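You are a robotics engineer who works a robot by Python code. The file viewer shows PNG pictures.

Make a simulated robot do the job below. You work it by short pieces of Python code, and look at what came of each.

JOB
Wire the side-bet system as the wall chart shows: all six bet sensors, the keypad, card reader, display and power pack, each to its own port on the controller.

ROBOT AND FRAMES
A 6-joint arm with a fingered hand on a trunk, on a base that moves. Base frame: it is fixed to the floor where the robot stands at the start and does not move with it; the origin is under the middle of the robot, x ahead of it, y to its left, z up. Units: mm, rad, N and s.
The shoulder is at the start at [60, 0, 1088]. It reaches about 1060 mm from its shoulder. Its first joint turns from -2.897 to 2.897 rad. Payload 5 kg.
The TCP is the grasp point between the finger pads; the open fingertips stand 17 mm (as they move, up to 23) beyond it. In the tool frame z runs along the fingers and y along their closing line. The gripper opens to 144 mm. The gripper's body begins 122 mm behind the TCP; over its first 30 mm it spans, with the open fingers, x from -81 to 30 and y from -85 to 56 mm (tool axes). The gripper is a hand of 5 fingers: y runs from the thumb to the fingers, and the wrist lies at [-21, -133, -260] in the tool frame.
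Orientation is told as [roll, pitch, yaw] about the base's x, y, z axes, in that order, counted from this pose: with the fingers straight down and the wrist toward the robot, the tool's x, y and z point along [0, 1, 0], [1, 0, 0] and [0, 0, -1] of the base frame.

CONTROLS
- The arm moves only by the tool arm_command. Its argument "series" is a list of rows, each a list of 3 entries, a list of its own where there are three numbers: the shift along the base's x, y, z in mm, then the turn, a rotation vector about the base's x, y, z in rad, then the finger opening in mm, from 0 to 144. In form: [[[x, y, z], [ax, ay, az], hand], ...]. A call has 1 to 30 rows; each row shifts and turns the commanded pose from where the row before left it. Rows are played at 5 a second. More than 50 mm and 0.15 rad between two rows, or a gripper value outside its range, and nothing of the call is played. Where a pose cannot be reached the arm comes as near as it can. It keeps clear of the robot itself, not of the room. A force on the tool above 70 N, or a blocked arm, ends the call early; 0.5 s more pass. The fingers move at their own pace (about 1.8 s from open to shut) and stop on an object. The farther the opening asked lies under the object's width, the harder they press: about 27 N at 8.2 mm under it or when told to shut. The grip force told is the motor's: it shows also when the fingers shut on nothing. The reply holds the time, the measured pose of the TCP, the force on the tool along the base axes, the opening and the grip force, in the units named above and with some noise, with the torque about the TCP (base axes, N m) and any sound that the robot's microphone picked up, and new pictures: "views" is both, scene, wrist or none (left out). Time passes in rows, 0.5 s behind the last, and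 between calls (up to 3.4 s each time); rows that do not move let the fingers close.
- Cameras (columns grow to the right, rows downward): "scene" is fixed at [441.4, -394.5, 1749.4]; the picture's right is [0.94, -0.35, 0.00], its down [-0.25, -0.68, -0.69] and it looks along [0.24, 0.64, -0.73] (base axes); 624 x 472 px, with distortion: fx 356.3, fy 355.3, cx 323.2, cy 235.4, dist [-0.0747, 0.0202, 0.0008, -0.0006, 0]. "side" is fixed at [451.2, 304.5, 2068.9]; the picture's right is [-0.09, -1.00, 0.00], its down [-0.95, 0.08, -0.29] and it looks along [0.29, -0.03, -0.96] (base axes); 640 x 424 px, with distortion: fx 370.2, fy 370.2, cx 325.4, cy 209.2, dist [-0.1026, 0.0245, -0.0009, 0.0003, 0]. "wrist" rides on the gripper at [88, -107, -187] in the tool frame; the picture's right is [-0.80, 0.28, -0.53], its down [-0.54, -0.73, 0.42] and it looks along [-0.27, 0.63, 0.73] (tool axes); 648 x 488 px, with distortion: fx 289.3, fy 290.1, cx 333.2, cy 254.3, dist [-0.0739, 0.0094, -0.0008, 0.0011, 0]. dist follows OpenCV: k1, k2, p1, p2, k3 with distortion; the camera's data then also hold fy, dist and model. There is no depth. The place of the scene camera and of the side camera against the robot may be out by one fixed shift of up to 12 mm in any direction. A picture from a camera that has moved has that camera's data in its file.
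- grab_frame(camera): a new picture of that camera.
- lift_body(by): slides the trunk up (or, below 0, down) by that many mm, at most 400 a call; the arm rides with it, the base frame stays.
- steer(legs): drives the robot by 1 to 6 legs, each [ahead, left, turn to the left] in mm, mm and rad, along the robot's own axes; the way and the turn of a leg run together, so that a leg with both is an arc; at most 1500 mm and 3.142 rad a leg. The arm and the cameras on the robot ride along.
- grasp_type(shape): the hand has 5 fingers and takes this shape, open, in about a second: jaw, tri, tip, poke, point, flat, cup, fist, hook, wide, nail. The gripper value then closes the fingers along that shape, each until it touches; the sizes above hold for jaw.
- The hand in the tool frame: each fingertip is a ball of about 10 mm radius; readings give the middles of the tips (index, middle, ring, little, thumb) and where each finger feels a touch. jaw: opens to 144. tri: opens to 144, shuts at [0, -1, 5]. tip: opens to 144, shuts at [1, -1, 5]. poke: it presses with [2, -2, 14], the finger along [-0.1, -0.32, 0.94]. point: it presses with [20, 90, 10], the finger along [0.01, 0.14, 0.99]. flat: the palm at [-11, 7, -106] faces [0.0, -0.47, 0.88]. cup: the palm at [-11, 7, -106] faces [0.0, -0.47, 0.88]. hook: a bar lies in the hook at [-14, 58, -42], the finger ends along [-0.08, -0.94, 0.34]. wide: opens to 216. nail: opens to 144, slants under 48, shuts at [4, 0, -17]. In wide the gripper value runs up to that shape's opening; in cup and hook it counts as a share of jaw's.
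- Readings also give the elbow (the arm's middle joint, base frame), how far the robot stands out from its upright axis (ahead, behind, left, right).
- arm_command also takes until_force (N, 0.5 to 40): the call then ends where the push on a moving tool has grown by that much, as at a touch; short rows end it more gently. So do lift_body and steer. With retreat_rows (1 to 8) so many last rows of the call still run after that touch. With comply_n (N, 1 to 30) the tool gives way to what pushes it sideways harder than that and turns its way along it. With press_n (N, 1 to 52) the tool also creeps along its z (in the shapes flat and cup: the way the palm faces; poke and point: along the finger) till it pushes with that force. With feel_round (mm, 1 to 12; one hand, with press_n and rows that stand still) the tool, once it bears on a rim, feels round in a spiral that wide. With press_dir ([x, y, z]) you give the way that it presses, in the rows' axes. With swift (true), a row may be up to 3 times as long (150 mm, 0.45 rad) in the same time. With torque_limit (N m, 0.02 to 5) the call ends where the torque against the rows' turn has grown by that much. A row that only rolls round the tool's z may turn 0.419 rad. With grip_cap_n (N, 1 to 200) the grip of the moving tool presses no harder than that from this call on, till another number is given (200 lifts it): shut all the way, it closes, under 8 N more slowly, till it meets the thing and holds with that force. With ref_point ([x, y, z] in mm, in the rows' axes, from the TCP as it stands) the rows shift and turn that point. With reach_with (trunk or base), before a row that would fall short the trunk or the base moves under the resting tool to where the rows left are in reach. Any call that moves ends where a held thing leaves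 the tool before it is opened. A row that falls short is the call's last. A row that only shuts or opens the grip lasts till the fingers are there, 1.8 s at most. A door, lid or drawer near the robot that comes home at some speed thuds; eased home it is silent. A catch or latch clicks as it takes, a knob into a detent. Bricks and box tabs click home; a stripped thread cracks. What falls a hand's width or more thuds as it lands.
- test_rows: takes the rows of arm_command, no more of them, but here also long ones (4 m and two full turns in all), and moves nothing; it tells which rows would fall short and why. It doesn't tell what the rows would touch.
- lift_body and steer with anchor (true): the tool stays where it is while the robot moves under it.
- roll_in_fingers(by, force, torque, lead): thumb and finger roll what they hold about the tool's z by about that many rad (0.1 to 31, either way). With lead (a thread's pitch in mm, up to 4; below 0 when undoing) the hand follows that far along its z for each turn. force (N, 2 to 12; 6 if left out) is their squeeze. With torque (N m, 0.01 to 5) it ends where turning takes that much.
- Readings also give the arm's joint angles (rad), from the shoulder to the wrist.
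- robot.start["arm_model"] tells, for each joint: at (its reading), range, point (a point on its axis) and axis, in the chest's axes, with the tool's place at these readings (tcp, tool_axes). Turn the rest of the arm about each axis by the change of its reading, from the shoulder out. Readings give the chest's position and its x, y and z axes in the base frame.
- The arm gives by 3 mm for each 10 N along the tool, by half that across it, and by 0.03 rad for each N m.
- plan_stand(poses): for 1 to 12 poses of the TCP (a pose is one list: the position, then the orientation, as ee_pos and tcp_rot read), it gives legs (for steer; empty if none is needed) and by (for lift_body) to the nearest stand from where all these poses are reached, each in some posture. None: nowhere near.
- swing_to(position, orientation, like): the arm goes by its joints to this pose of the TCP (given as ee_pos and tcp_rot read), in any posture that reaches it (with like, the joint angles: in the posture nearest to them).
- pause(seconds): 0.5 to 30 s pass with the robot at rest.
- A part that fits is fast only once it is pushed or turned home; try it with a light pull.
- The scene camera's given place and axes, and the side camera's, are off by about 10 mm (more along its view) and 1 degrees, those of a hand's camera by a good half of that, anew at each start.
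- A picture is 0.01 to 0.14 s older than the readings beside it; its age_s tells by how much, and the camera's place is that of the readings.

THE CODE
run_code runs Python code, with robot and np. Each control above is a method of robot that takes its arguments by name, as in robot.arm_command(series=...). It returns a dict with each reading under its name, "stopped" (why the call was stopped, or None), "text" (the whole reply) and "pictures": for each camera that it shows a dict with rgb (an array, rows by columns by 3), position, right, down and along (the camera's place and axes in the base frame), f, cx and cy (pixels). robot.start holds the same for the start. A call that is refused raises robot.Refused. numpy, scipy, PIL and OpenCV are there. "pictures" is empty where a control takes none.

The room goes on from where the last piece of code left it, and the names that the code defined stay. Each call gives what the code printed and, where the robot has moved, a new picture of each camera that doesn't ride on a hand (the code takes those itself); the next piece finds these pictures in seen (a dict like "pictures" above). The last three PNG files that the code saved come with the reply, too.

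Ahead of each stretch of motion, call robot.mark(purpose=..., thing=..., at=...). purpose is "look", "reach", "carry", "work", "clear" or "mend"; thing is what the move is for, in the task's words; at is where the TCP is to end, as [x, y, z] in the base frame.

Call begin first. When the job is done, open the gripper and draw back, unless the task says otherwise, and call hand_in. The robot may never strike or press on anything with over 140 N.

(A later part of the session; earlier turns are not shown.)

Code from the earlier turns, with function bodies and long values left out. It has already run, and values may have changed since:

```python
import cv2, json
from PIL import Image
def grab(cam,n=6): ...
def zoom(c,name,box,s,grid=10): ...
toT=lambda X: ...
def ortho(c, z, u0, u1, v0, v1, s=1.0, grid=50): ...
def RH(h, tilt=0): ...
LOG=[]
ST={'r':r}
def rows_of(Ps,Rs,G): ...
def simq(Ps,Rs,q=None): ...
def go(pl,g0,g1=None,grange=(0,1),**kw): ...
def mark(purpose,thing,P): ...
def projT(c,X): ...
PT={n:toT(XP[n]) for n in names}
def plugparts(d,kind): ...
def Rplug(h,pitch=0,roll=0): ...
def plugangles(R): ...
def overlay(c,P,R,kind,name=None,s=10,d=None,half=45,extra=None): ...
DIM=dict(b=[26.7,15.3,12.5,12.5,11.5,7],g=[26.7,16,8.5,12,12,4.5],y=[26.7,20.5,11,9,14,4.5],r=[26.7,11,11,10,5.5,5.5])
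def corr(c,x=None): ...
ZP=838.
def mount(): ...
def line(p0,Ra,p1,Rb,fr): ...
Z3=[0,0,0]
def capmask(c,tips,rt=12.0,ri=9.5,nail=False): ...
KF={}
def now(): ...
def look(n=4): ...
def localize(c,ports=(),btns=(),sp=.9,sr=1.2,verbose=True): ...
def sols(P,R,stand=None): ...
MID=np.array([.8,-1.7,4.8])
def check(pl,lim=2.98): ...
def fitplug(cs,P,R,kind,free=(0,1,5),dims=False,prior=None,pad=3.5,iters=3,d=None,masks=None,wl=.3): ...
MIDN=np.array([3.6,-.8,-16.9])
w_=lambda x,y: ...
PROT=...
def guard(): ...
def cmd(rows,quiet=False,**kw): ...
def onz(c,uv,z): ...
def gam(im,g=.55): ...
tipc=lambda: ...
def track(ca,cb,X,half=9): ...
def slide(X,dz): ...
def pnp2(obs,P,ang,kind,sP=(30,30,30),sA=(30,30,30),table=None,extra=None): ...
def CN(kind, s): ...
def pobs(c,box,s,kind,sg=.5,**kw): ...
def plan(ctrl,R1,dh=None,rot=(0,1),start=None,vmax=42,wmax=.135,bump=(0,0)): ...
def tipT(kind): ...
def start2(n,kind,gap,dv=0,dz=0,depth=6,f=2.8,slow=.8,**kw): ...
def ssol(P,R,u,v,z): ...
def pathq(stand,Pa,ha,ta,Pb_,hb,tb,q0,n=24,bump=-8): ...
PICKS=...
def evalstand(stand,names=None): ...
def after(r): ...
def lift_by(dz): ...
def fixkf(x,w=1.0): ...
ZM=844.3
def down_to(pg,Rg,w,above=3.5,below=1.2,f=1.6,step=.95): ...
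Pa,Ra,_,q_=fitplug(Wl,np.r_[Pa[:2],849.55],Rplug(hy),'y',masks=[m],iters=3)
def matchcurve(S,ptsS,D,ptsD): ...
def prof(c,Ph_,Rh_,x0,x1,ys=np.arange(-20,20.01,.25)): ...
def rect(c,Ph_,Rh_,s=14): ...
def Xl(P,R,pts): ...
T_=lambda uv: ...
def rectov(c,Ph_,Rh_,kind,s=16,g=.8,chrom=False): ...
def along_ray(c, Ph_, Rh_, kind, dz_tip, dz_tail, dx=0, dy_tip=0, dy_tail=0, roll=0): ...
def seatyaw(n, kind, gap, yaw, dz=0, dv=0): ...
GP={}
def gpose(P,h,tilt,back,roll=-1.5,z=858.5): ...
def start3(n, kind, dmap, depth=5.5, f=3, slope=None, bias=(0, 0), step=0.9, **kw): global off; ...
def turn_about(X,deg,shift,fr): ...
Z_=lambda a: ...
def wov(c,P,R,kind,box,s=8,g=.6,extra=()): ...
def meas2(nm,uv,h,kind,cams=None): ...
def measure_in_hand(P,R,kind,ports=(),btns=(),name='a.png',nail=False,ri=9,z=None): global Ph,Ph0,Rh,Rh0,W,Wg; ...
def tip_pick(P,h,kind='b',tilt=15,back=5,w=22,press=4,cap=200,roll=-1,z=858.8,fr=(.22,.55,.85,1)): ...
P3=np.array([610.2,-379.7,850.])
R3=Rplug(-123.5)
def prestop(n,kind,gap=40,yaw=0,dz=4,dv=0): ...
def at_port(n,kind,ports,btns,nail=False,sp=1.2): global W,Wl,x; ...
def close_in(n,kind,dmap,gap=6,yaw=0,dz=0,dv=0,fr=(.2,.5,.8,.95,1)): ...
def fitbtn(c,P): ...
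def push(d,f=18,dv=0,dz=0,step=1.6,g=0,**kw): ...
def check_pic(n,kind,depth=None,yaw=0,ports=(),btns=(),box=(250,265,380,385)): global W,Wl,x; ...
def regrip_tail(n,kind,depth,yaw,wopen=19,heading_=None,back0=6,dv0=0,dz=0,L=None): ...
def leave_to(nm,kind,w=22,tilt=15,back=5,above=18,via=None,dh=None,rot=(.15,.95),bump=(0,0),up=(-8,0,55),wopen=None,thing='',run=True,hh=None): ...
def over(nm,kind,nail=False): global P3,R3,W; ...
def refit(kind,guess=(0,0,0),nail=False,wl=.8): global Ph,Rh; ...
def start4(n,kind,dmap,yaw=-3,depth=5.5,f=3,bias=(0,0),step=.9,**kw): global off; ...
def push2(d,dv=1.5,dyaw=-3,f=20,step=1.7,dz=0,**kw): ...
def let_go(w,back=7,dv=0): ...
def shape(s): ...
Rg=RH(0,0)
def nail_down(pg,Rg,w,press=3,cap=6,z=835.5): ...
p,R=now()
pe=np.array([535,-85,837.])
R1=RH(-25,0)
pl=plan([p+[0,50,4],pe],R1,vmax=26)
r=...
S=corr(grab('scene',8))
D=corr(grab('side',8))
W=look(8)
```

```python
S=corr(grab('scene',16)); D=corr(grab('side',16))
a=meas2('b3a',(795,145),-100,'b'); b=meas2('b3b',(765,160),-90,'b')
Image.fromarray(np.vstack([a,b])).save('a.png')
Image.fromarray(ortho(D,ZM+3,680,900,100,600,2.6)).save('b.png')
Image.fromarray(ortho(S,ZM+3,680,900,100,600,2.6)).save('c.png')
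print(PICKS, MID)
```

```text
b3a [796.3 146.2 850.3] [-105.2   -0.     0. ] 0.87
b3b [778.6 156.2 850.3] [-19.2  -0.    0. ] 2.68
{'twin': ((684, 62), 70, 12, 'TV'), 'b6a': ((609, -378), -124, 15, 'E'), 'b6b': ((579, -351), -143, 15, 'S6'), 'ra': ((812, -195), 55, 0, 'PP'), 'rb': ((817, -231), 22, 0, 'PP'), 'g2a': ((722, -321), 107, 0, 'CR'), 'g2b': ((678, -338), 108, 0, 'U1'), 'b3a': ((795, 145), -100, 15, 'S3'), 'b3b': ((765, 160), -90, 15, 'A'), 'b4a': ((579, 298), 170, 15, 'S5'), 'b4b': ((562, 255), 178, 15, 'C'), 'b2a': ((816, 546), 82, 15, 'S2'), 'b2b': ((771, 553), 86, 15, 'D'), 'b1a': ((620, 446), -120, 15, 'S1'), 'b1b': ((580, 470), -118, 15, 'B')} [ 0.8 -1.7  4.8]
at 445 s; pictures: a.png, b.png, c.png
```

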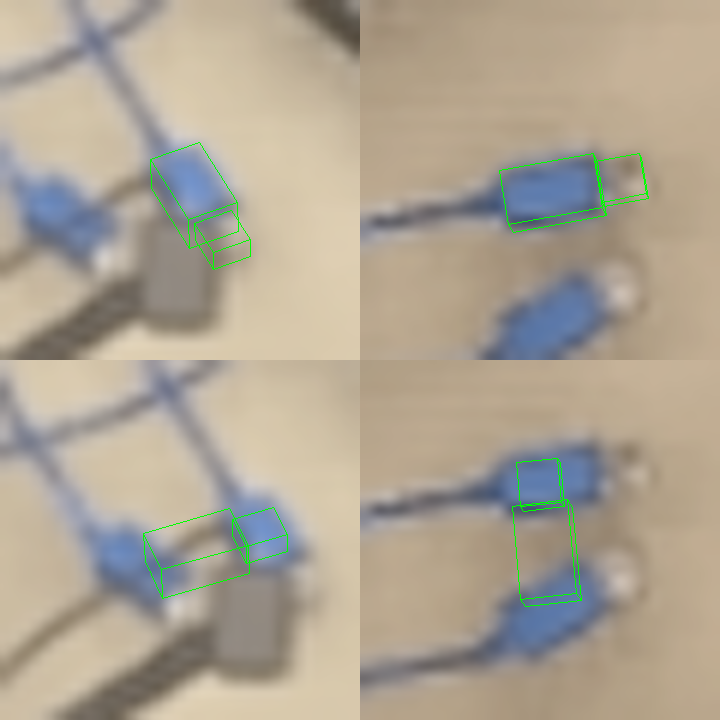

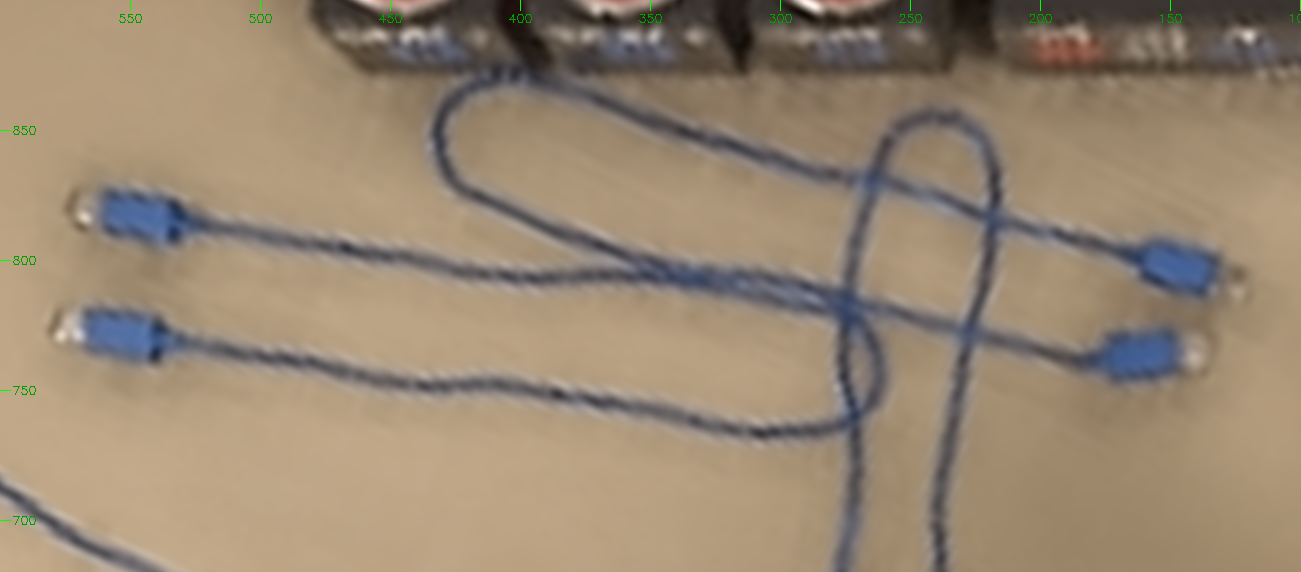

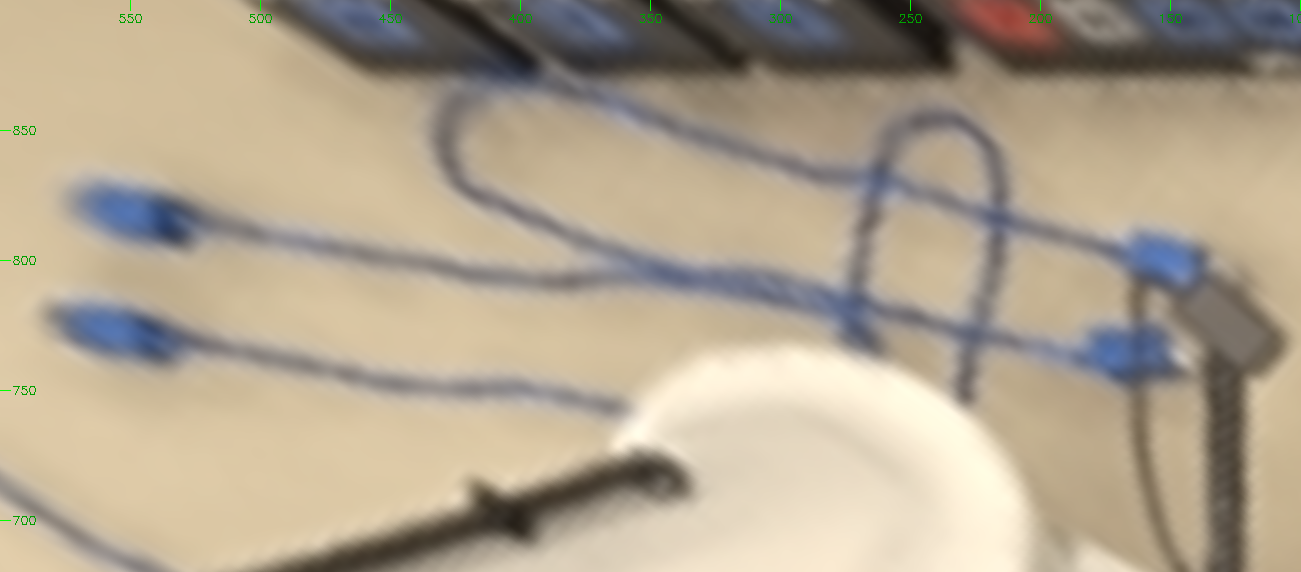

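```python
b=meas2('b3b',(764,161),-84,'b',cams=[D]); Image.fromarray(b).save('a.png')
p,R=now(); print(p,ST['r']['gripper_width'],ST['r']['fingertips'])
for nm in ('b3b','b3a'):
    P,Rp=GP[nm]; pg,Rg=gpose(P,plugangles(Rp)[0],15,5.3,-1,858.8); print(nm,pg.round(1),[q.round(2) for q in sols(pg,Rg)])
for n in ('D','S2','C','S5','S1','B','S3','A'):
    print(n,[q.round(2) for q in sols(PT[n]+[-20,0,8],RH(5,15))])
print({k:v for k,v in ST['r'].items() if 'joint' in k})
```

```text
b3b [778.  154.9 850.3] [-23.  -0.   0.] 2.71
[535.29 -84.65 836.74] 0.2 [[4.5, 6.5, -16.1], [-11.8, -3.6, -84.1], [-35.8, -6.4, -92.9], [-52.7, -7.8, -100.4], [4.1, -9.2, -18.1]]
b3b [770.6 156.3 858.8] [array([-0.37,  0.39,  1.89, -1.1 ,  1.54,  2.31])]
b3a [796.7 153.7 858.8] [array([-0.1 ,  0.85,  1.12, -0.87,  2.38,  2.7 ])]
D [array([-0.03,  0.28,  1.96, -1.17,  0.99,  1.95])]
S2 [array([-0.62,  0.54,  1.56, -1.15,  1.53,  2.04])]
C [array([-0.1 ,  0.28,  1.95, -1.17,  1.04,  1.97])]
S5 [array([ 0.52,  0.45,  1.7 , -0.97,  0.63,  1.49])]
S1 [array([-0.72,  0.68,  1.34, -1.18,  1.69,  1.99])]
B [array([-0.17,  0.29,  1.94, -1.17,  1.09,  2.  ])]
S3 [array([-0.5 ,  0.44,  1.72, -1.15,  1.39,  2.05])]
A [array([-0.24,  0.31,  1.91, -1.17,  1.14,  2.02])]
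{'joint angles': [0.271, -0.073, 0.0, 2.499, -1.114, 1.185, 1.951], "joints allow a turn about the tool's z of": [2.443, -0.175]}
at 445 s; pictures: a.png
```

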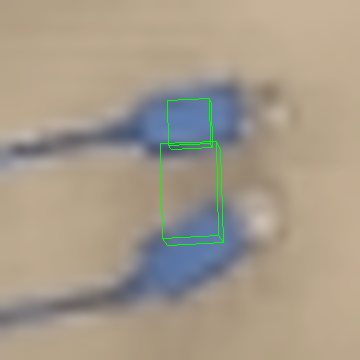

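```python
GP['b3b']=(np.array([764,161,850.3]),Rplug(-83))
Image.fromarray(np.hstack([overlay(c,*GP['b3b'],'b',s=12,half=15) for c in (S,D)])).save('a.png')
```

```text
at 445 s; pictures: a.png
```

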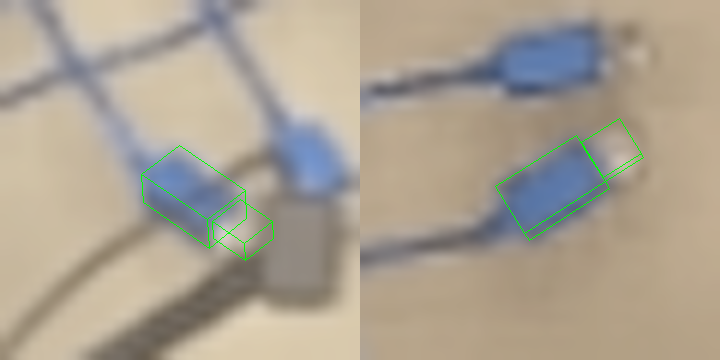

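```python
def othermask(c,items,pad=2):
    m=np.zeros(c['rgb'].shape[:2],np.uint8)
    for P,R,kind in items:
        uv=projT(c,P+np.vstack(plugparts(np.array(DIM[kind]),kind)[:3])@R.T); cv2.fillConvexPoly(m,cv2.convexHull(np.round(uv).astype(np.int32)),1)
    return cv2.dilate(m,np.ones((2*pad+1,2*pad+1),np.uint8))>0
P,R,d,e=fitplug(D,*GP['b3b'],'b',masks=[othermask(D,[(*GP['b3a'],'b')],2)],iters=2); print(P,plugangles(R),e)
GP['b3b']=(P,R)
pg,Rg=gpose(P,plugangles(R)[0],15,5.3,-1,858.8); pa=pg+[0,0,18]
p,R0=now(); p1=p+[25,25,75]; R1=Z_(-8)@R0
pl=plan([p1+[60,70,45],pa+[-10,-10,70],pa+[0,0,45],pa],Rg,rot=(0,.9),start=(p1,R1),wmax=.145)
pl0=plan([p+[0,0,45],p1],R1,rot=(.4,1))
check(pl0)
Qs,E=simq(np.vstack([pl0[0],pl[0][1:]]),np.concatenate([pl0[1],pl[1][1:]])); print(len(E),E.max(),Qs[-1].round(2),Qs.max(0).round(2))
t,M=mount(); print('wrist',(pg+Rg@[-21,-133,-260]).round(0),'cam',(pg+Rg@t).round(0))
```

```text
[762.58 161.47 850.3 ] [-83.29  -0.     0.  ] 0.6699612109608076
rows 4 maxerr 0.0 max dq 0.13 qmax [ 0.28 -0.07  2.5  -1.07  1.52  1.95] qmin [ 0.19 -0.15  2.32 -1.11  1.18  1.8 ] end [ 0.19 -0.12  2.32 -1.07  1.52  1.8 ]
15 0.016733996262449077 [-0.22  0.67  1.39 -0.93  2.22  2.57] [ 0.28  0.67  2.5  -0.93  2.27  2.57]
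wrist [ 887.  271. 1102.] cam [ 874.  145. 1060.]
at 445 s; pictures: none, as the robot has not moved
```

```python
mark('clear','red lead',p1)
cmd([[Z3,Z3,20]],grip_cap_n=200)
go(pl0,20)
shape('tip')
mark('reach','blue sensor lead plug for port D',pg)
pl=plan([p1+[60,70,45],pa+[-10,-10,70],pa+[0,0,45],pa],Rg,rot=(0,.9),wmax=.145)
r=go(pl,100,22,grange=(0,.55))
W=look(10); Image.fromarray(cv2.resize(gam(W['rgb'],.8),None,fx=1.6,fy=1.6,interpolation=cv2.INTER_CUBIC)).save('c.png')
Pa,Ra_=GP['b3a']; Pa=np.r_[Pa[:2],ZP+6]
P,Rp=GP['b3b']
P3,R3,d3,e=fitplug(W,np.r_[P[:2],ZP+6],Rp,'b',masks=[capmask(W,ST['r']['fingertips'])|othermask(W,[(Pa,Ra_,'b')],3)]); print('over',P3,plugangles(R3),round(e,2)); overlay(W,P3,R3,'b','a.png',s=8)
```

```text
Traceback (most recent call last):
  File "code248", line 2, in <module>
    cmd([[Z3,Z3,20]],grip_cap_n=200)
    ~~~^^^^^^^^^^^^^^^^^^^^^^^^^^^^^
  File "code91", line 9, in cmd
    guard()
    ~~~~~^^
  File "code91", line 7, in guard
    assert not bad, bad
           ^^^^^^^
AssertionError: ['R0']
at 445 s; pictures: none, as the robot has not moved
```

```python
R0=PROT['R0']; guard()
P,Rp=GP['b3b']; pg,Rg=gpose(P,plugangles(Rp)[0],15,5.3,-1,858.8); pa=pg+[0,0,18]
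p,Rn=now(); p1=p+[25,25,75]; R1=Z_(-8)@Rn
pl0=plan([p+[0,0,45],p1],R1,rot=(.4,1))
pl=plan([p1+[60,70,45],pa+[-10,-10,70],pa+[0,0,45],pa],Rg,rot=(0,.9),start=(p1,R1),wmax=.145)
Qs,E=simq(np.vstack([pl0[0],pl[0][1:]]),np.concatenate([pl0[1],pl[1][1:]])); print(len(E),E.max(),Qs[-1].round(2),Qs.max(0).round(2)); assert E.max()<1
mark('clear','red lead',p1)
cmd([[Z3,Z3,20]],grip_cap_n=200)
go(pl0,20)
shape('tip')
mark('reach','blue sensor lead plug for port D',pg)
pl=plan([p1+[60,70,45],pa+[-10,-10,70],pa+[0,0,45],pa],Rg,rot=(0,.9),wmax=.145)
r=go(pl,22)
def over2(nm,kind,others=(),nail=False):
    global W,P3,R3
    P,Rp=GP[nm]; W=look(10); Image.fromarray(cv2.resize(gam(W['rgb'],.8),None,fx=1.6,fy=1.6,interpolation=cv2.INTER_CUBIC)).save('c.png')
    m=capmask(W,ST['r']['fingertips'],nail=nail)
    if others: m=m|othermask(W,[(np.r_[GP[o][0][:2],ZP+DIM[k][2]/2],GP[o][1],k) for o,k in others],3)
    P3,R3,d3,e=fitplug(W,np.r_[P[:2],ZP+DIM[kind][2]/2],Rp,kind,masks=[m]); print('over',P3,plugangles(R3),round(e,2)); overlay(W,P3,R3,kind,'a.png',s=8)
over2('b3b','b',[('b3a','b')])
```

```text
15 0.016733996262449077 [-0.22  0.67  1.39 -0.93  2.22  2.57] [ 0.28  0.67  2.5  -0.93  2.27  2.57]
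t 446.6 stop None | tcp [535.33 -84.4  836.59] h -25.10 z-axis [-0.03 -0.13] | [-0.1, 0.5, 0.2] [0.0, -0.01, -0.02] 21.0 0.1 q [ 0.27 -0.08  2.5  -1.11  1.18  1.94]
    ['mean force: [0.16, -0.38, 0.0]', "joints allow a turn about the tool's z of: [2.443, -0.175]"]
t 447.9 stop None | tcp [560.48 -59.83 911.83] h -33.09 z-axis [-0.05 -0.14] | [0.1, 0.2, -0.1] [0.03, 0.0, -0.04] 20.9 0.0 q [ 0.19 -0.13  2.32 -1.07  1.53  1.79]
    ["joints allow a turn about the tool's z of: [2.269, -0.698]"]
t 448.8 stop None | tcp [560.62 -59.99 911.9 ] h -33.04 z-axis [-0.03 -0.1 ] | [0.5, -0.1, -1.0] [0.01, -0.01, -0.01] 129.8 0.1 q [ 0.2  -0.13  2.32 -1.07  1.52  1.79]
t 452.3 stop None | tcp [759.67 168.88 876.52] h -83.36 z-axis [  0.69 -14.84] | [0.6, 0.1, -0.4] [-0.02, -0.01, 0.0] 22.5 0.1 q [-0.22  0.66  1.4  -0.92  2.22  2.58]
    ["joints allow a turn about the tool's z of: [0.349, -3.142]"]
over [763.6  161.08 849.96] [-85.32  -0.     0.  ] 0.95
at 452 s; pictures: scene, side, c.png, a.png
```

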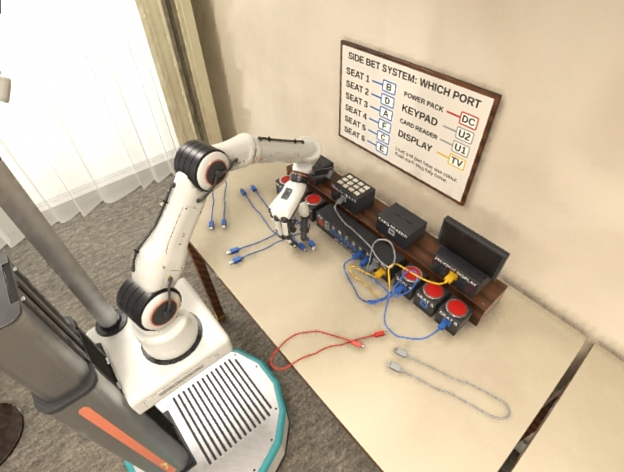

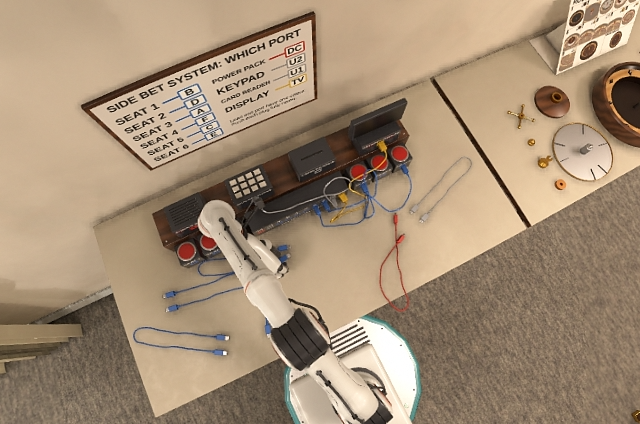

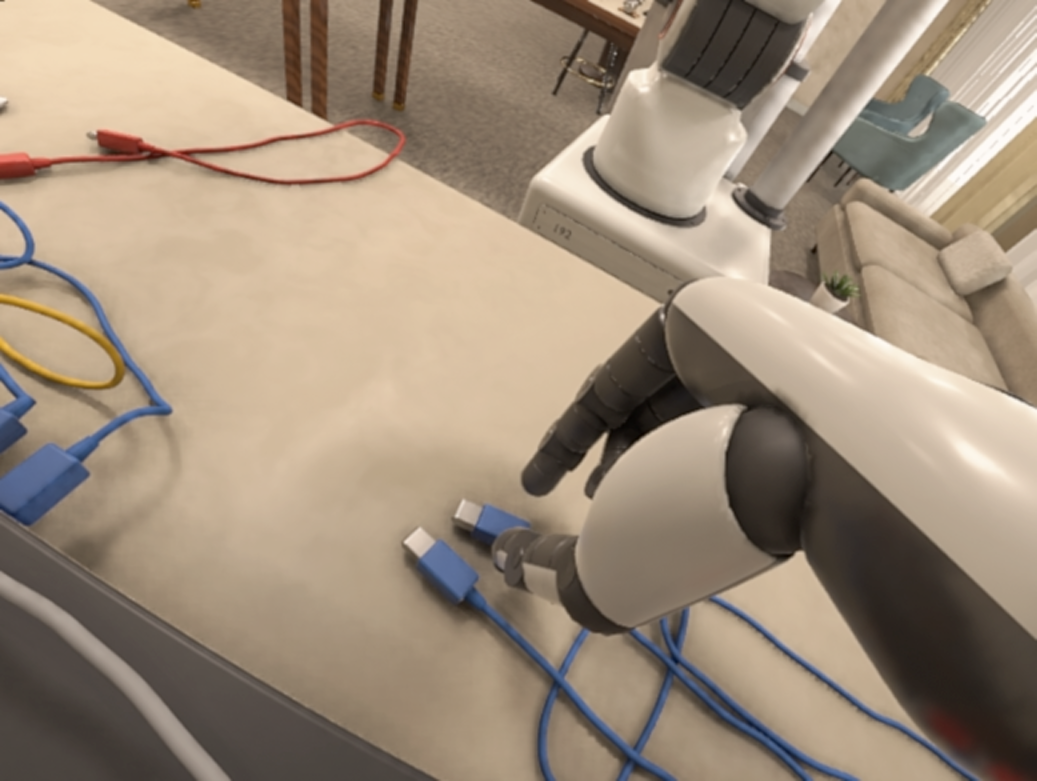

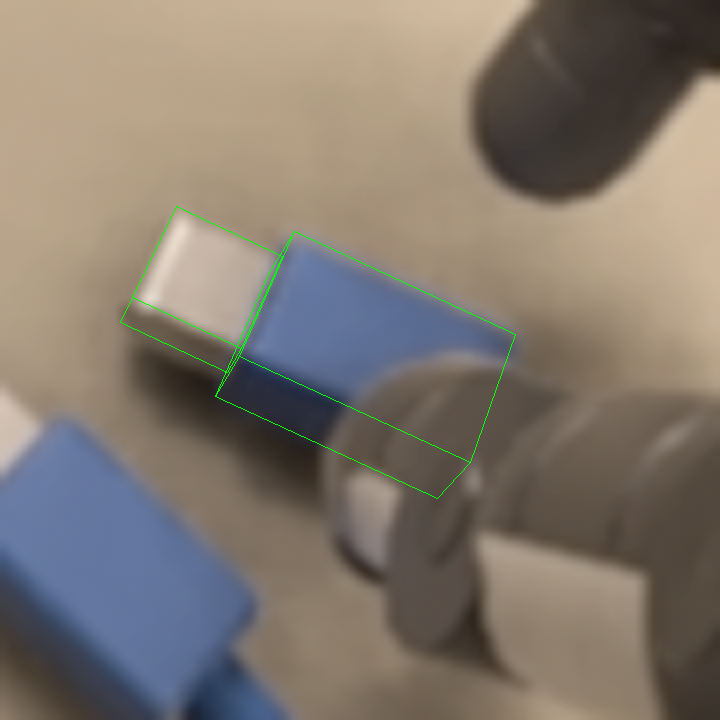

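```python
Image.fromarray(cv2.resize(gam(W['rgb'],.8)[370:488,330:560],None,fx=4.5,fy=4.5,interpolation=cv2.INTER_CUBIC)).save('b.png')
r=tip_pick(P3+[-.3,0,0],-84.5,back=5.3)
if r: measure_in_hand(P3,R3,'b')
```

```text
t 453.5 stop None | tcp [761.04 168.25 858.74] h -84.50 z-axis [  0.37 -14.89] | [-0.4, -0.2, 0.2] [-0.02, -0.04, -0.02] 21.2 0.0 q [-0.22  0.69  1.4  -0.9   2.18  2.61]
    ["joints allow a turn about the tool's z of: [0.349, -3.142]"]
t 455.2 stop None | tcp [761.13 168.2  857.53] h -84.50 z-axis [  0.37 -14.9 ] | [0.1, -0.5, 3.1] [0.04, -0.06, 0.01] 11.5 27.1 q [-0.22  0.69  1.4  -0.89  2.18  2.62]
    ['mean force: [0.64, 0.51, 2.64]', 'touch: [[0.7, 6.9, 5.0], -, -, -, [0.3, -10.0, 4.4]]', "joints allow a turn about the tool's z of: [0.349, -3.142]"]
[1.1, 13.3, 4.8] [-0.7, -16.9, 3.8] [-0.1 -0.5  3.1] true [761.42 168.23 858.31] read [762.02 167.68 857.9 ]
plug [762.5  160.96 849.96] [-80.94  -0.     0.  ] 1.06 Ph [ 4.93 -0.57  9.96] yaw in hand 3.6
at 455 s; pictures: scene, side, b.png, a.png
```

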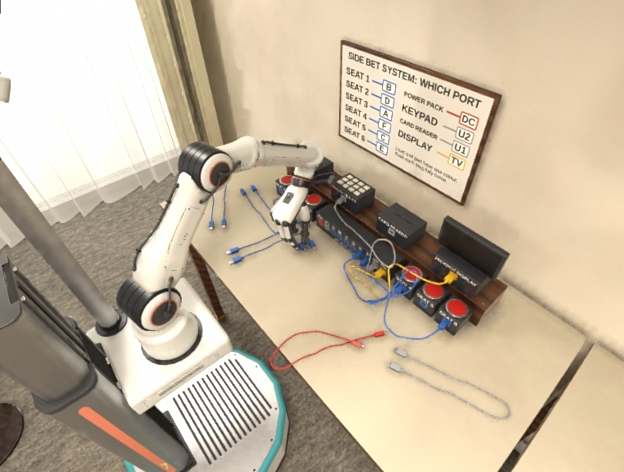

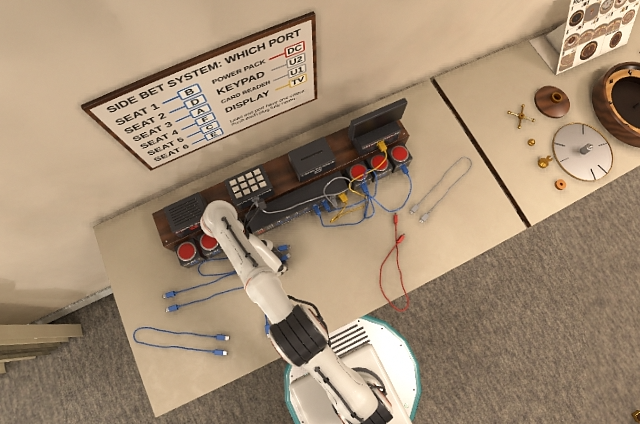

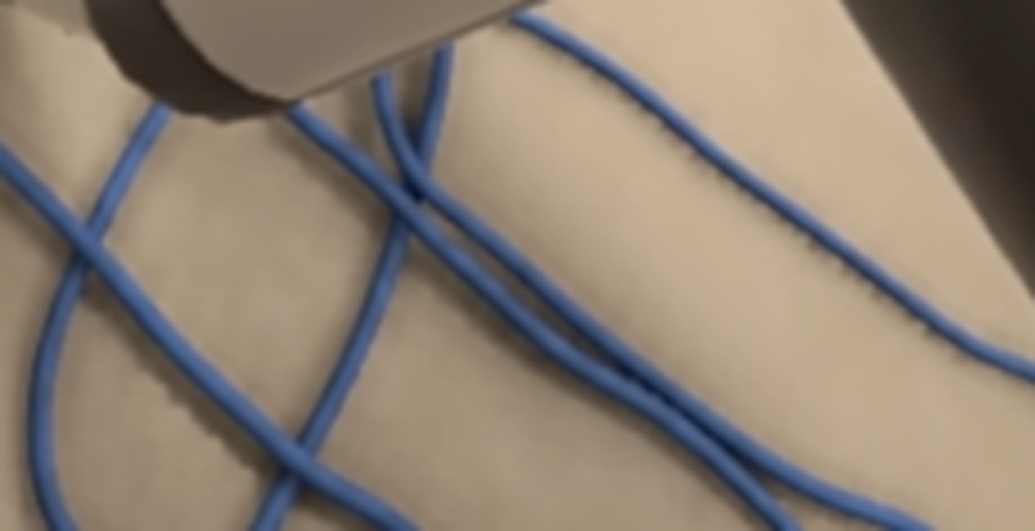

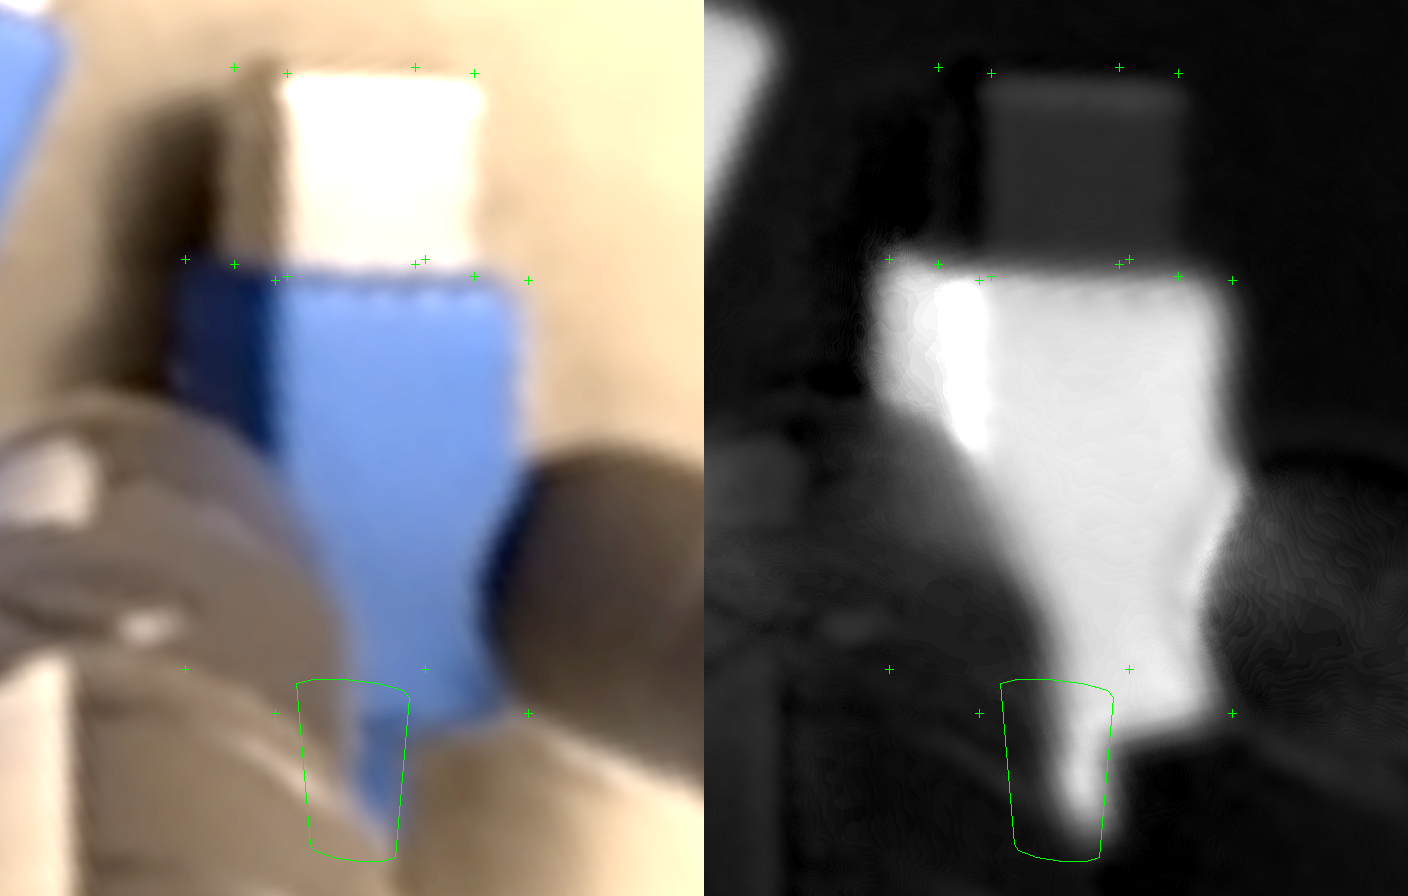

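```python
pt,Rt=prestop('D','b',32,yaw=4,dz=3); p,Rn=now()
pl=plan([p+[0,0,45],p+[-10,-70,50],pt+[-45,20,15],pt],Rt,rot=(.1,.95),vmax=32,wmax=.13)
if check(pl):
    mark('carry','blue sensor lead plug to port D',pt+[45,0,-3]); r=go(pl,0)
    at_port('D','b',['D','C','B','A'],[])
```

```text
rows 15 maxerr 0.0 max dq 0.13 qmax [-0.06  0.69  2.11 -0.89  2.21  2.62] qmin [-0.24  0.14  1.4  -1.2   1.06  2.03] end [-0.06  0.18  2.08 -1.2   1.06  2.03]
t 458.7 stop None | tcp [806.39  20.7  888.67] h 0.36 z-axis [14.8  -1.03] | [0.3, 0.3, -0.7] [-0.01, -0.01, -0.01] 10.0 12.6 q [-0.06  0.19  2.07 -1.21  1.07  2.03]
    ['touch: [[1.1, 7.4, 5.2], -, -, -, [1.8, -8.8, 4.1]]', "joints allow a turn about the tool's z of: [2.443, -1.047]"]
loc [ -0.23   1.09 -16.39   0.01   0.08  -0.11] {'D': [0.0, 4.5], 'C': [0.0, 7.5], 'B': [1.0, -0.1], 'A': [-1.4, -4.1]}
in-hand change by fit [1.69 0.09 0.01] yaw -9.2 tip dy -4.03 1.35 [1.2, 13.2, 5.9] [1.0, -16.7, 4.0]
at 459 s; pictures: scene, side, a.png, c.png
```

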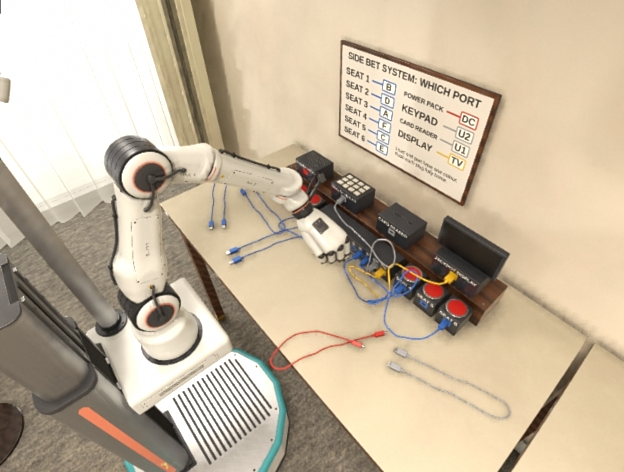

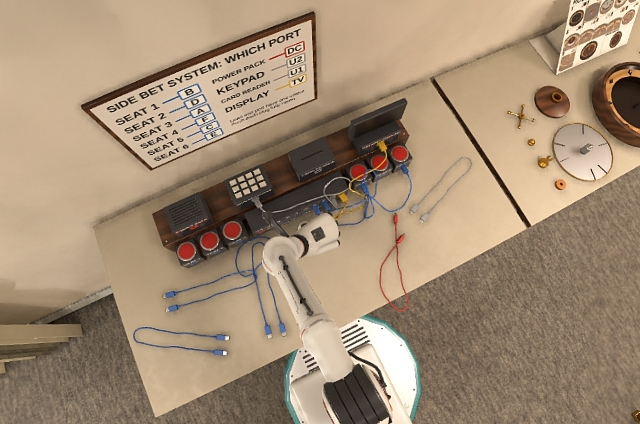

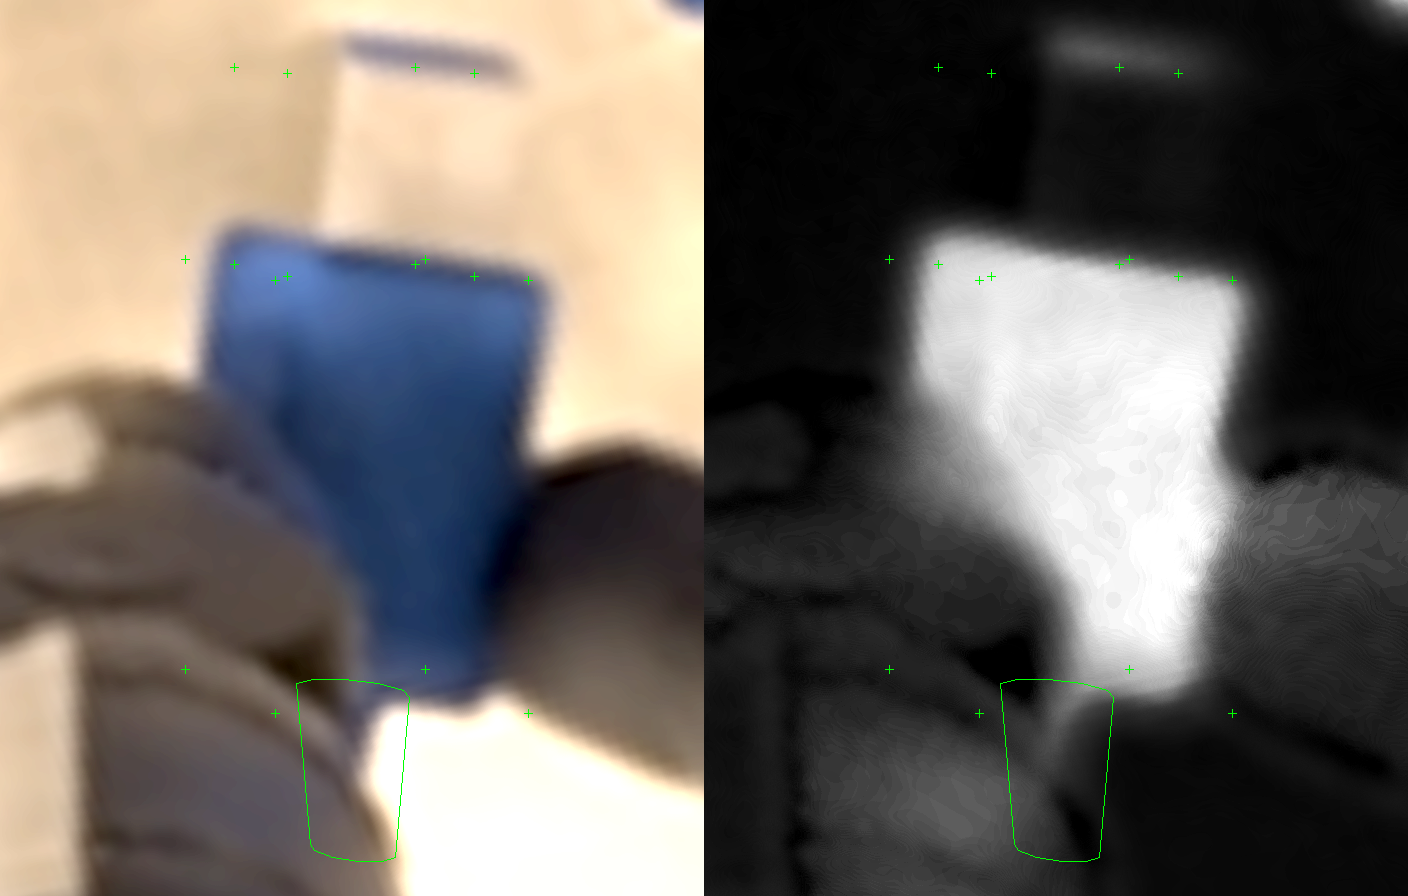

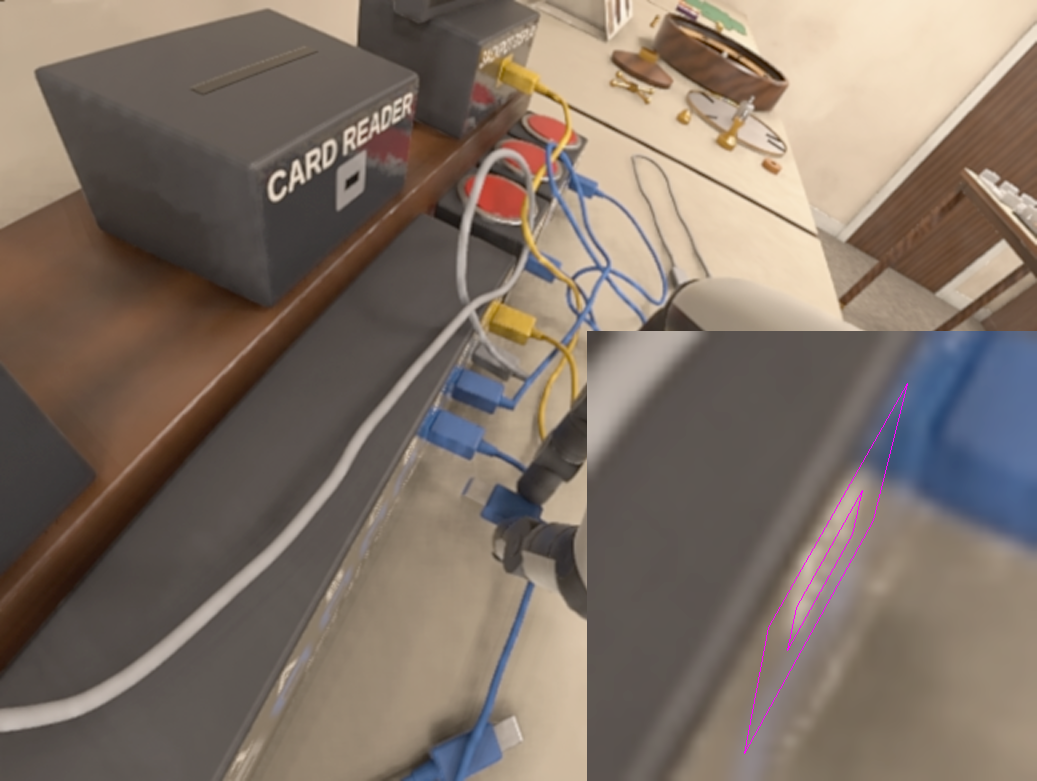

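```python
Wl,x=localize(W,['CR'],[],sp=1.2)
S=corr(grab('scene',8)); D=corr(grab('side',8))
Image.fromarray(ortho(D,ZM+5,620,920,-100,600,2)).save('b.png')
Image.fromarray(cv2.resize(gam(W['rgb'],.8)[280:488,180:480],None,fx=4,fy=4,interpolation=cv2.INTER_CUBIC)).save('c.png')
for rows,kw,r in LOG[-75:]:
    if r['grip_force']>5 if 'grip_force' in r else False: print(round(r['time'],1) if 'time' in r else '',r['gripper_width'],r['grip_force'],r['fingertips'][0],r['fingertips'][4],toT(r['ee_pos']).round(0),kw)
print(LOG[-1][2].keys())
```

```text
loc [ 0.09 -0.52  0.99 -0.03 -0.1  -0.06] {'CR': [0.0, -0.1]}
302.5 13.1 26.6 [4.7, 9.8, 3.0] [0.7, -8.5, 1.2] [683.  53. 863.] {'grip_cap_n': 200}
308.1 15.8 11.0 [0.4, 15.8, 5.4] [-0.7, -21.1, 3.4] [682.  58. 857.] {'grip_cap_n': 11}
312.8 13.2 8.9 [0.7, 16.2, 5.7] [1.2, -19.7, 4.8] [ 773. -111.  917.] {'grip_cap_n': 20}
316.6 13.6 9.0 [0.7, 16.2, 5.7] [-2.4, -19.4, 3.7] [ 831. -112.  886.] {'until_force': 4}
317.9 12.3 20.3 [2.2, 15.5, 5.7] [-2.6, -19.1, 3.8] [ 837. -113.  886.] {'until_force': 3}
325.3 16.9 26.8 [0.8, 18.0, 6.2] [0.3, -17.2, 4.0] [768. -53. 858.] {'press_n': 9, 'press_dir': [0, 0, -1], 'grip_cap_n': 30}
327.5 15.1 27.3 [5.5, 18.3, 6.2] [-0.8, -16.4, 3.5] [771. -52. 857.] {'press_n': 8, 'press_dir': [0, 0, -1], 'grip_cap_n': 200}
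330.6 0.0 7.1 [2.1, 11.5, 6.0] [0.5, -9.9, 4.2] [762. -90. 913.] {}
336.9 19.4 11.8 [1.9, 17.5, 5.0] [0.7, -19.1, 3.7] [762. -63. 858.] {'press_n': 6, 'press_dir': [0, 0, -1], 'grip_cap_n': 12}
339.8 19.0 12.1 [1.9, 17.5, 5.0] [0.9, -19.2, 4.3] [ 722. -318.  876.] {}
341.2 19.4 12.3 [1.9, 17.5, 5.0] [1.6, -19.4, 4.1] [ 722. -319.  870.] {'until_force': 3}
344.2 15.7 15.9 [1.1, 14.9, 4.9] [1.0, -17.9, 4.2] [ 722. -317.  860.] {'press_n': 2.5, 'press_dir': [0, 0, -1], 'grip_cap_n': 16}
347.4 15.7 16.6 [1.1, 14.9, 4.9] [1.0, -17.9, 4.2] [ 767. -113.  919.] {}
352.2 14.8 16.2 [2.1, 14.8, 4.9] [0.8, -17.0, 3.9] [ 838. -115.  878.] {'until_force': 4}
354.8 14.6 16.3 [1.0, 16.4, 4.9] [-0.6, -16.6, 3.1] [ 845. -113.  880.] {'until_force': 3}
356.9 14.3 15.9 [2.5, 16.0, 5.1] [-2.2, -16.0, 2.8] [ 846. -113.  880.] {'until_force': 4}
357.9 14.3 15.8 [1.2, 14.4, 5.7] [-2.2, -16.0, 2.8] [ 844. -113.  881.] {}
360.1 14.2 15.9 [1.2, 14.4, 5.7] [-2.9, -16.6, 3.0] [ 846. -114.  882.] {'until_force': 3.5}
360.6 14.2 16.1 [2.2, 16.5, 4.7] [-2.5, -16.1, 2.0] [ 847. -112.  882.] {}
362.6 14.4 15.7 [1.6, 15.6, 5.6] [-3.6, -16.3, 2.2] [ 848. -111.  881.] {'until_force': 7}
364.2 13.9 16.3 [1.1, 15.3, 4.5] [-5.4, -13.5, 3.2] [ 855. -110.  880.] {'until_force': 13}
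365.8 13.8 15.9 [0.8, 16.0, 5.5] [-5.9, -13.2, 2.8] [ 856. -109.  881.] {'until_force': 9}
369.8 0.1 9.2 [2.0, 10.1, 5.9] [-0.9, -11.6, 3.5] [ 832. -112.  882.] {'grip_cap_n': 9}
371.1 0.1 8.7 [1.9, 9.8, 6.1] [-0.9, -11.6, 3.5] [ 834. -112.  881.] {'until_force': 13}
382.0 2.7 10.8 [2.2, 6.0, 4.5] [1.5, -10.4, 2.8] [ 614. -373.  866.] {'press_n': 4, 'press_dir': [0, 0, -1], 'grip_cap_n': 200}
386.1 9.5 27.0 [1.8, 15.1, 6.4] [0.4, -16.0, 4.1] [ 613. -372.  859.] {'press_n': 4, 'press_dir': [0, 0, -1], 'grip_cap_n': 200}
390.2 9.8 12.2 [1.4, 15.6, 6.6] [1.9, -16.2, 3.7] [ 798. -349.  890.] {}
391.9 9.9 12.0 [1.4, 15.6, 6.6] [1.9, -16.2, 3.7] [ 831. -351.  886.] {}
394.8 10.4 25.3 [4.2, 14.7, 5.7] [2.5, -15.0, 3.8] [ 840. -354.  887.] {'until_force': 3}
397.6 9.5 26.9 [2.0, 15.1, 6.0] [-1.1, -15.3, 3.2] [ 847. -353.  888.] {'until_force': 17}
399.9 10.6 26.6 [1.8, 16.9, 5.5] [-5.2, -13.2, 2.7] [ 852. -351.  887.] {'until_force': 19}
402.8 8.6 10.0 [0.3, 13.9, 6.1] [-0.7, -14.8, 4.3] [ 830. -351.  883.] {'grip_cap_n': 12}
405.4 5.6 27.2 [1.9, 10.7, 5.2] [0.7, -9.3, 2.9] [ 835. -351.  880.] {'until_force': 19, 'grip_cap_n': 200}
415.0 11.1 26.7 [0.8, 15.5, 5.1] [-1.1, -16.3, 4.1] [ 584. -345.  858.] {'press_n': 4, 'press_dir': [0, 0, -1], 'grip_cap_n': 200}
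419.7 13.4 12.5 [2.5, 15.1, 4.7] [2.1, -16.7, 3.5] [778.  -2. 909.] {}
421.3 12.0 12.3 [0.5, 14.5, 4.9] [-0.8, -17.4, 3.9] [832.  -9. 884.] {}
424.2 11.0 22.1 [3.4, 14.6, 5.8] [-0.5, -14.9, 4.6] [842. -10. 887.] {'until_force': 3}
426.8 8.9 26.9 [0.9, 16.5, 6.3] [-3.3, -14.0, 2.6] [856.  -8. 886.] {'until_force': 20}
437.8 0.2 13.8 [4.5, 6.5, -16.1] [4.1, -9.2, -18.1] [ 647. -253.  834.] {'press_n': 3, 'press_dir': [0, 0, -1], 'grip_cap_n': 14}
443.3 0.2 13.9 [4.5, 6.5, -16.1] [4.1, -9.2, -18.1] [ 522. -230.  840.] {'until_force': 7}
445.3 0.2 13.6 [4.5, 6.5, -16.1] [4.1, -9.2, -18.1] [536. -84. 836.] {}
455.2 11.5 27.1 [1.1, 13.3, 4.8] [-0.7, -16.9, 3.8] [762. 168. 858.] {'press_n': 4, 'press_dir': [0, 0, -1], 'grip_cap_n': 200}
458.7 10.0 12.6 [1.2, 13.2, 5.9] [1.0, -16.7, 4.0] [806.  20. 888.] {}
dict_keys(['stopped', 'text', 'time', 'ee_pos', 'tcp_rot', 'wrist_force', 'torque', 'gripper_width', 'grip_force', 'shape', 'fingertips', 'touch', 'joint angles', 'elbow', "joints allow a turn about the tool's z of", 'trunk travel left (down, up)', 'robot x, y, heading', 'stands out', 'chest position', 'chest axes'])
at 459 s; pictures: b.png, c.png
```

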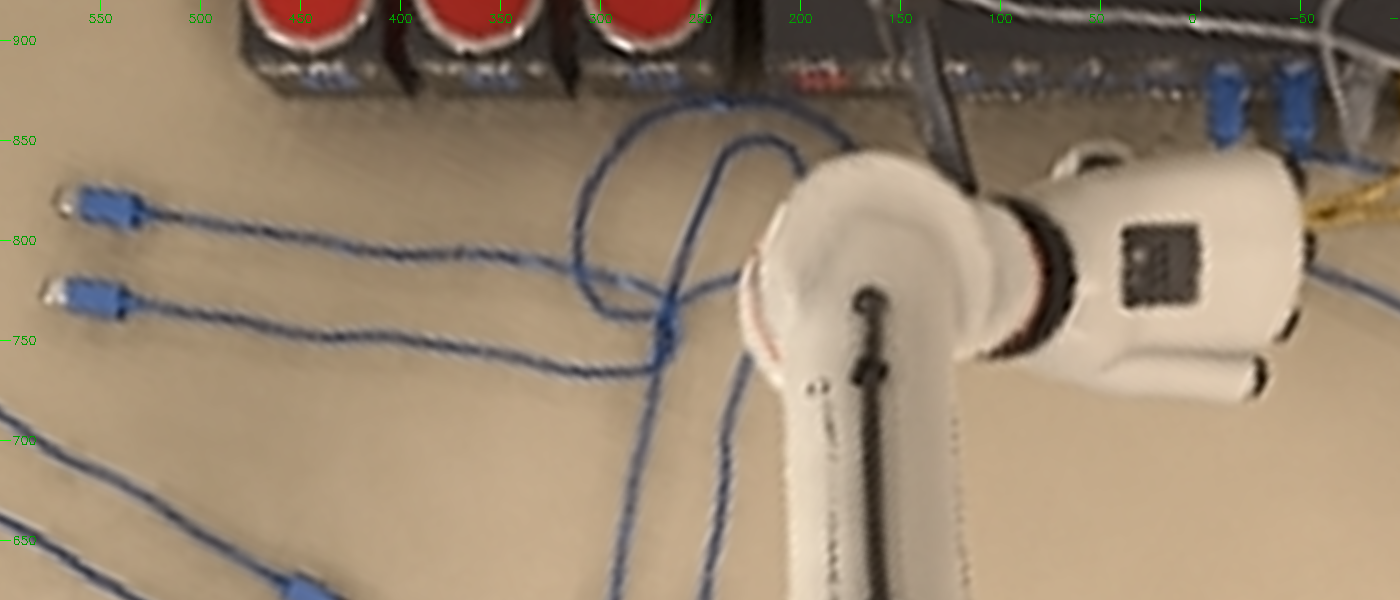

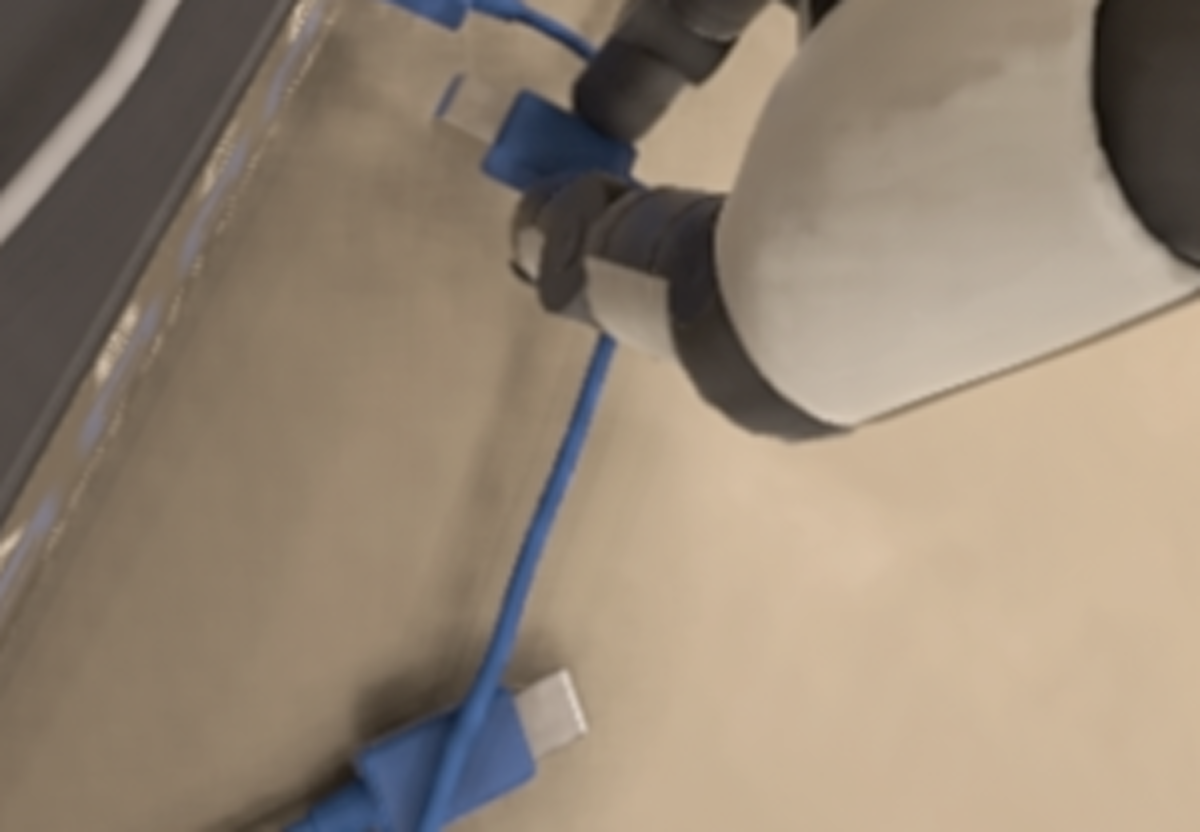

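```python
def px2(u,v): return np.array([180+u/4,280+v/4])
for nm,(a,b),z in [('body top c',(450,765),856),('tip',(545,712),853.5),('tail',(330,810),852),('cord1',(605,340),870),('cord2',(490,680),860),('cord3',(430,830),857)]:
    print(nm,onz(Wl,px2(a,b),z).round(1))
Image.fromarray(ortho(S,ZM+5,660,920,-100,400,2.6)).save('b.png')
Image.fromarray(ortho(Wl,ZM+8,700,880,-40,180,5)).save('c.png')
```

```text
body top c [793.4 122.5 856. ]
tip [779.1 109.7 853.5]
tail [809.9 134.6 852. ]
cord1 [791.9  47.5 870. ]
cord2 [792.  108.6 860. ]
cord3 [793.6 132.3 857. ]
at 459 s; pictures: b.png, c.png
```

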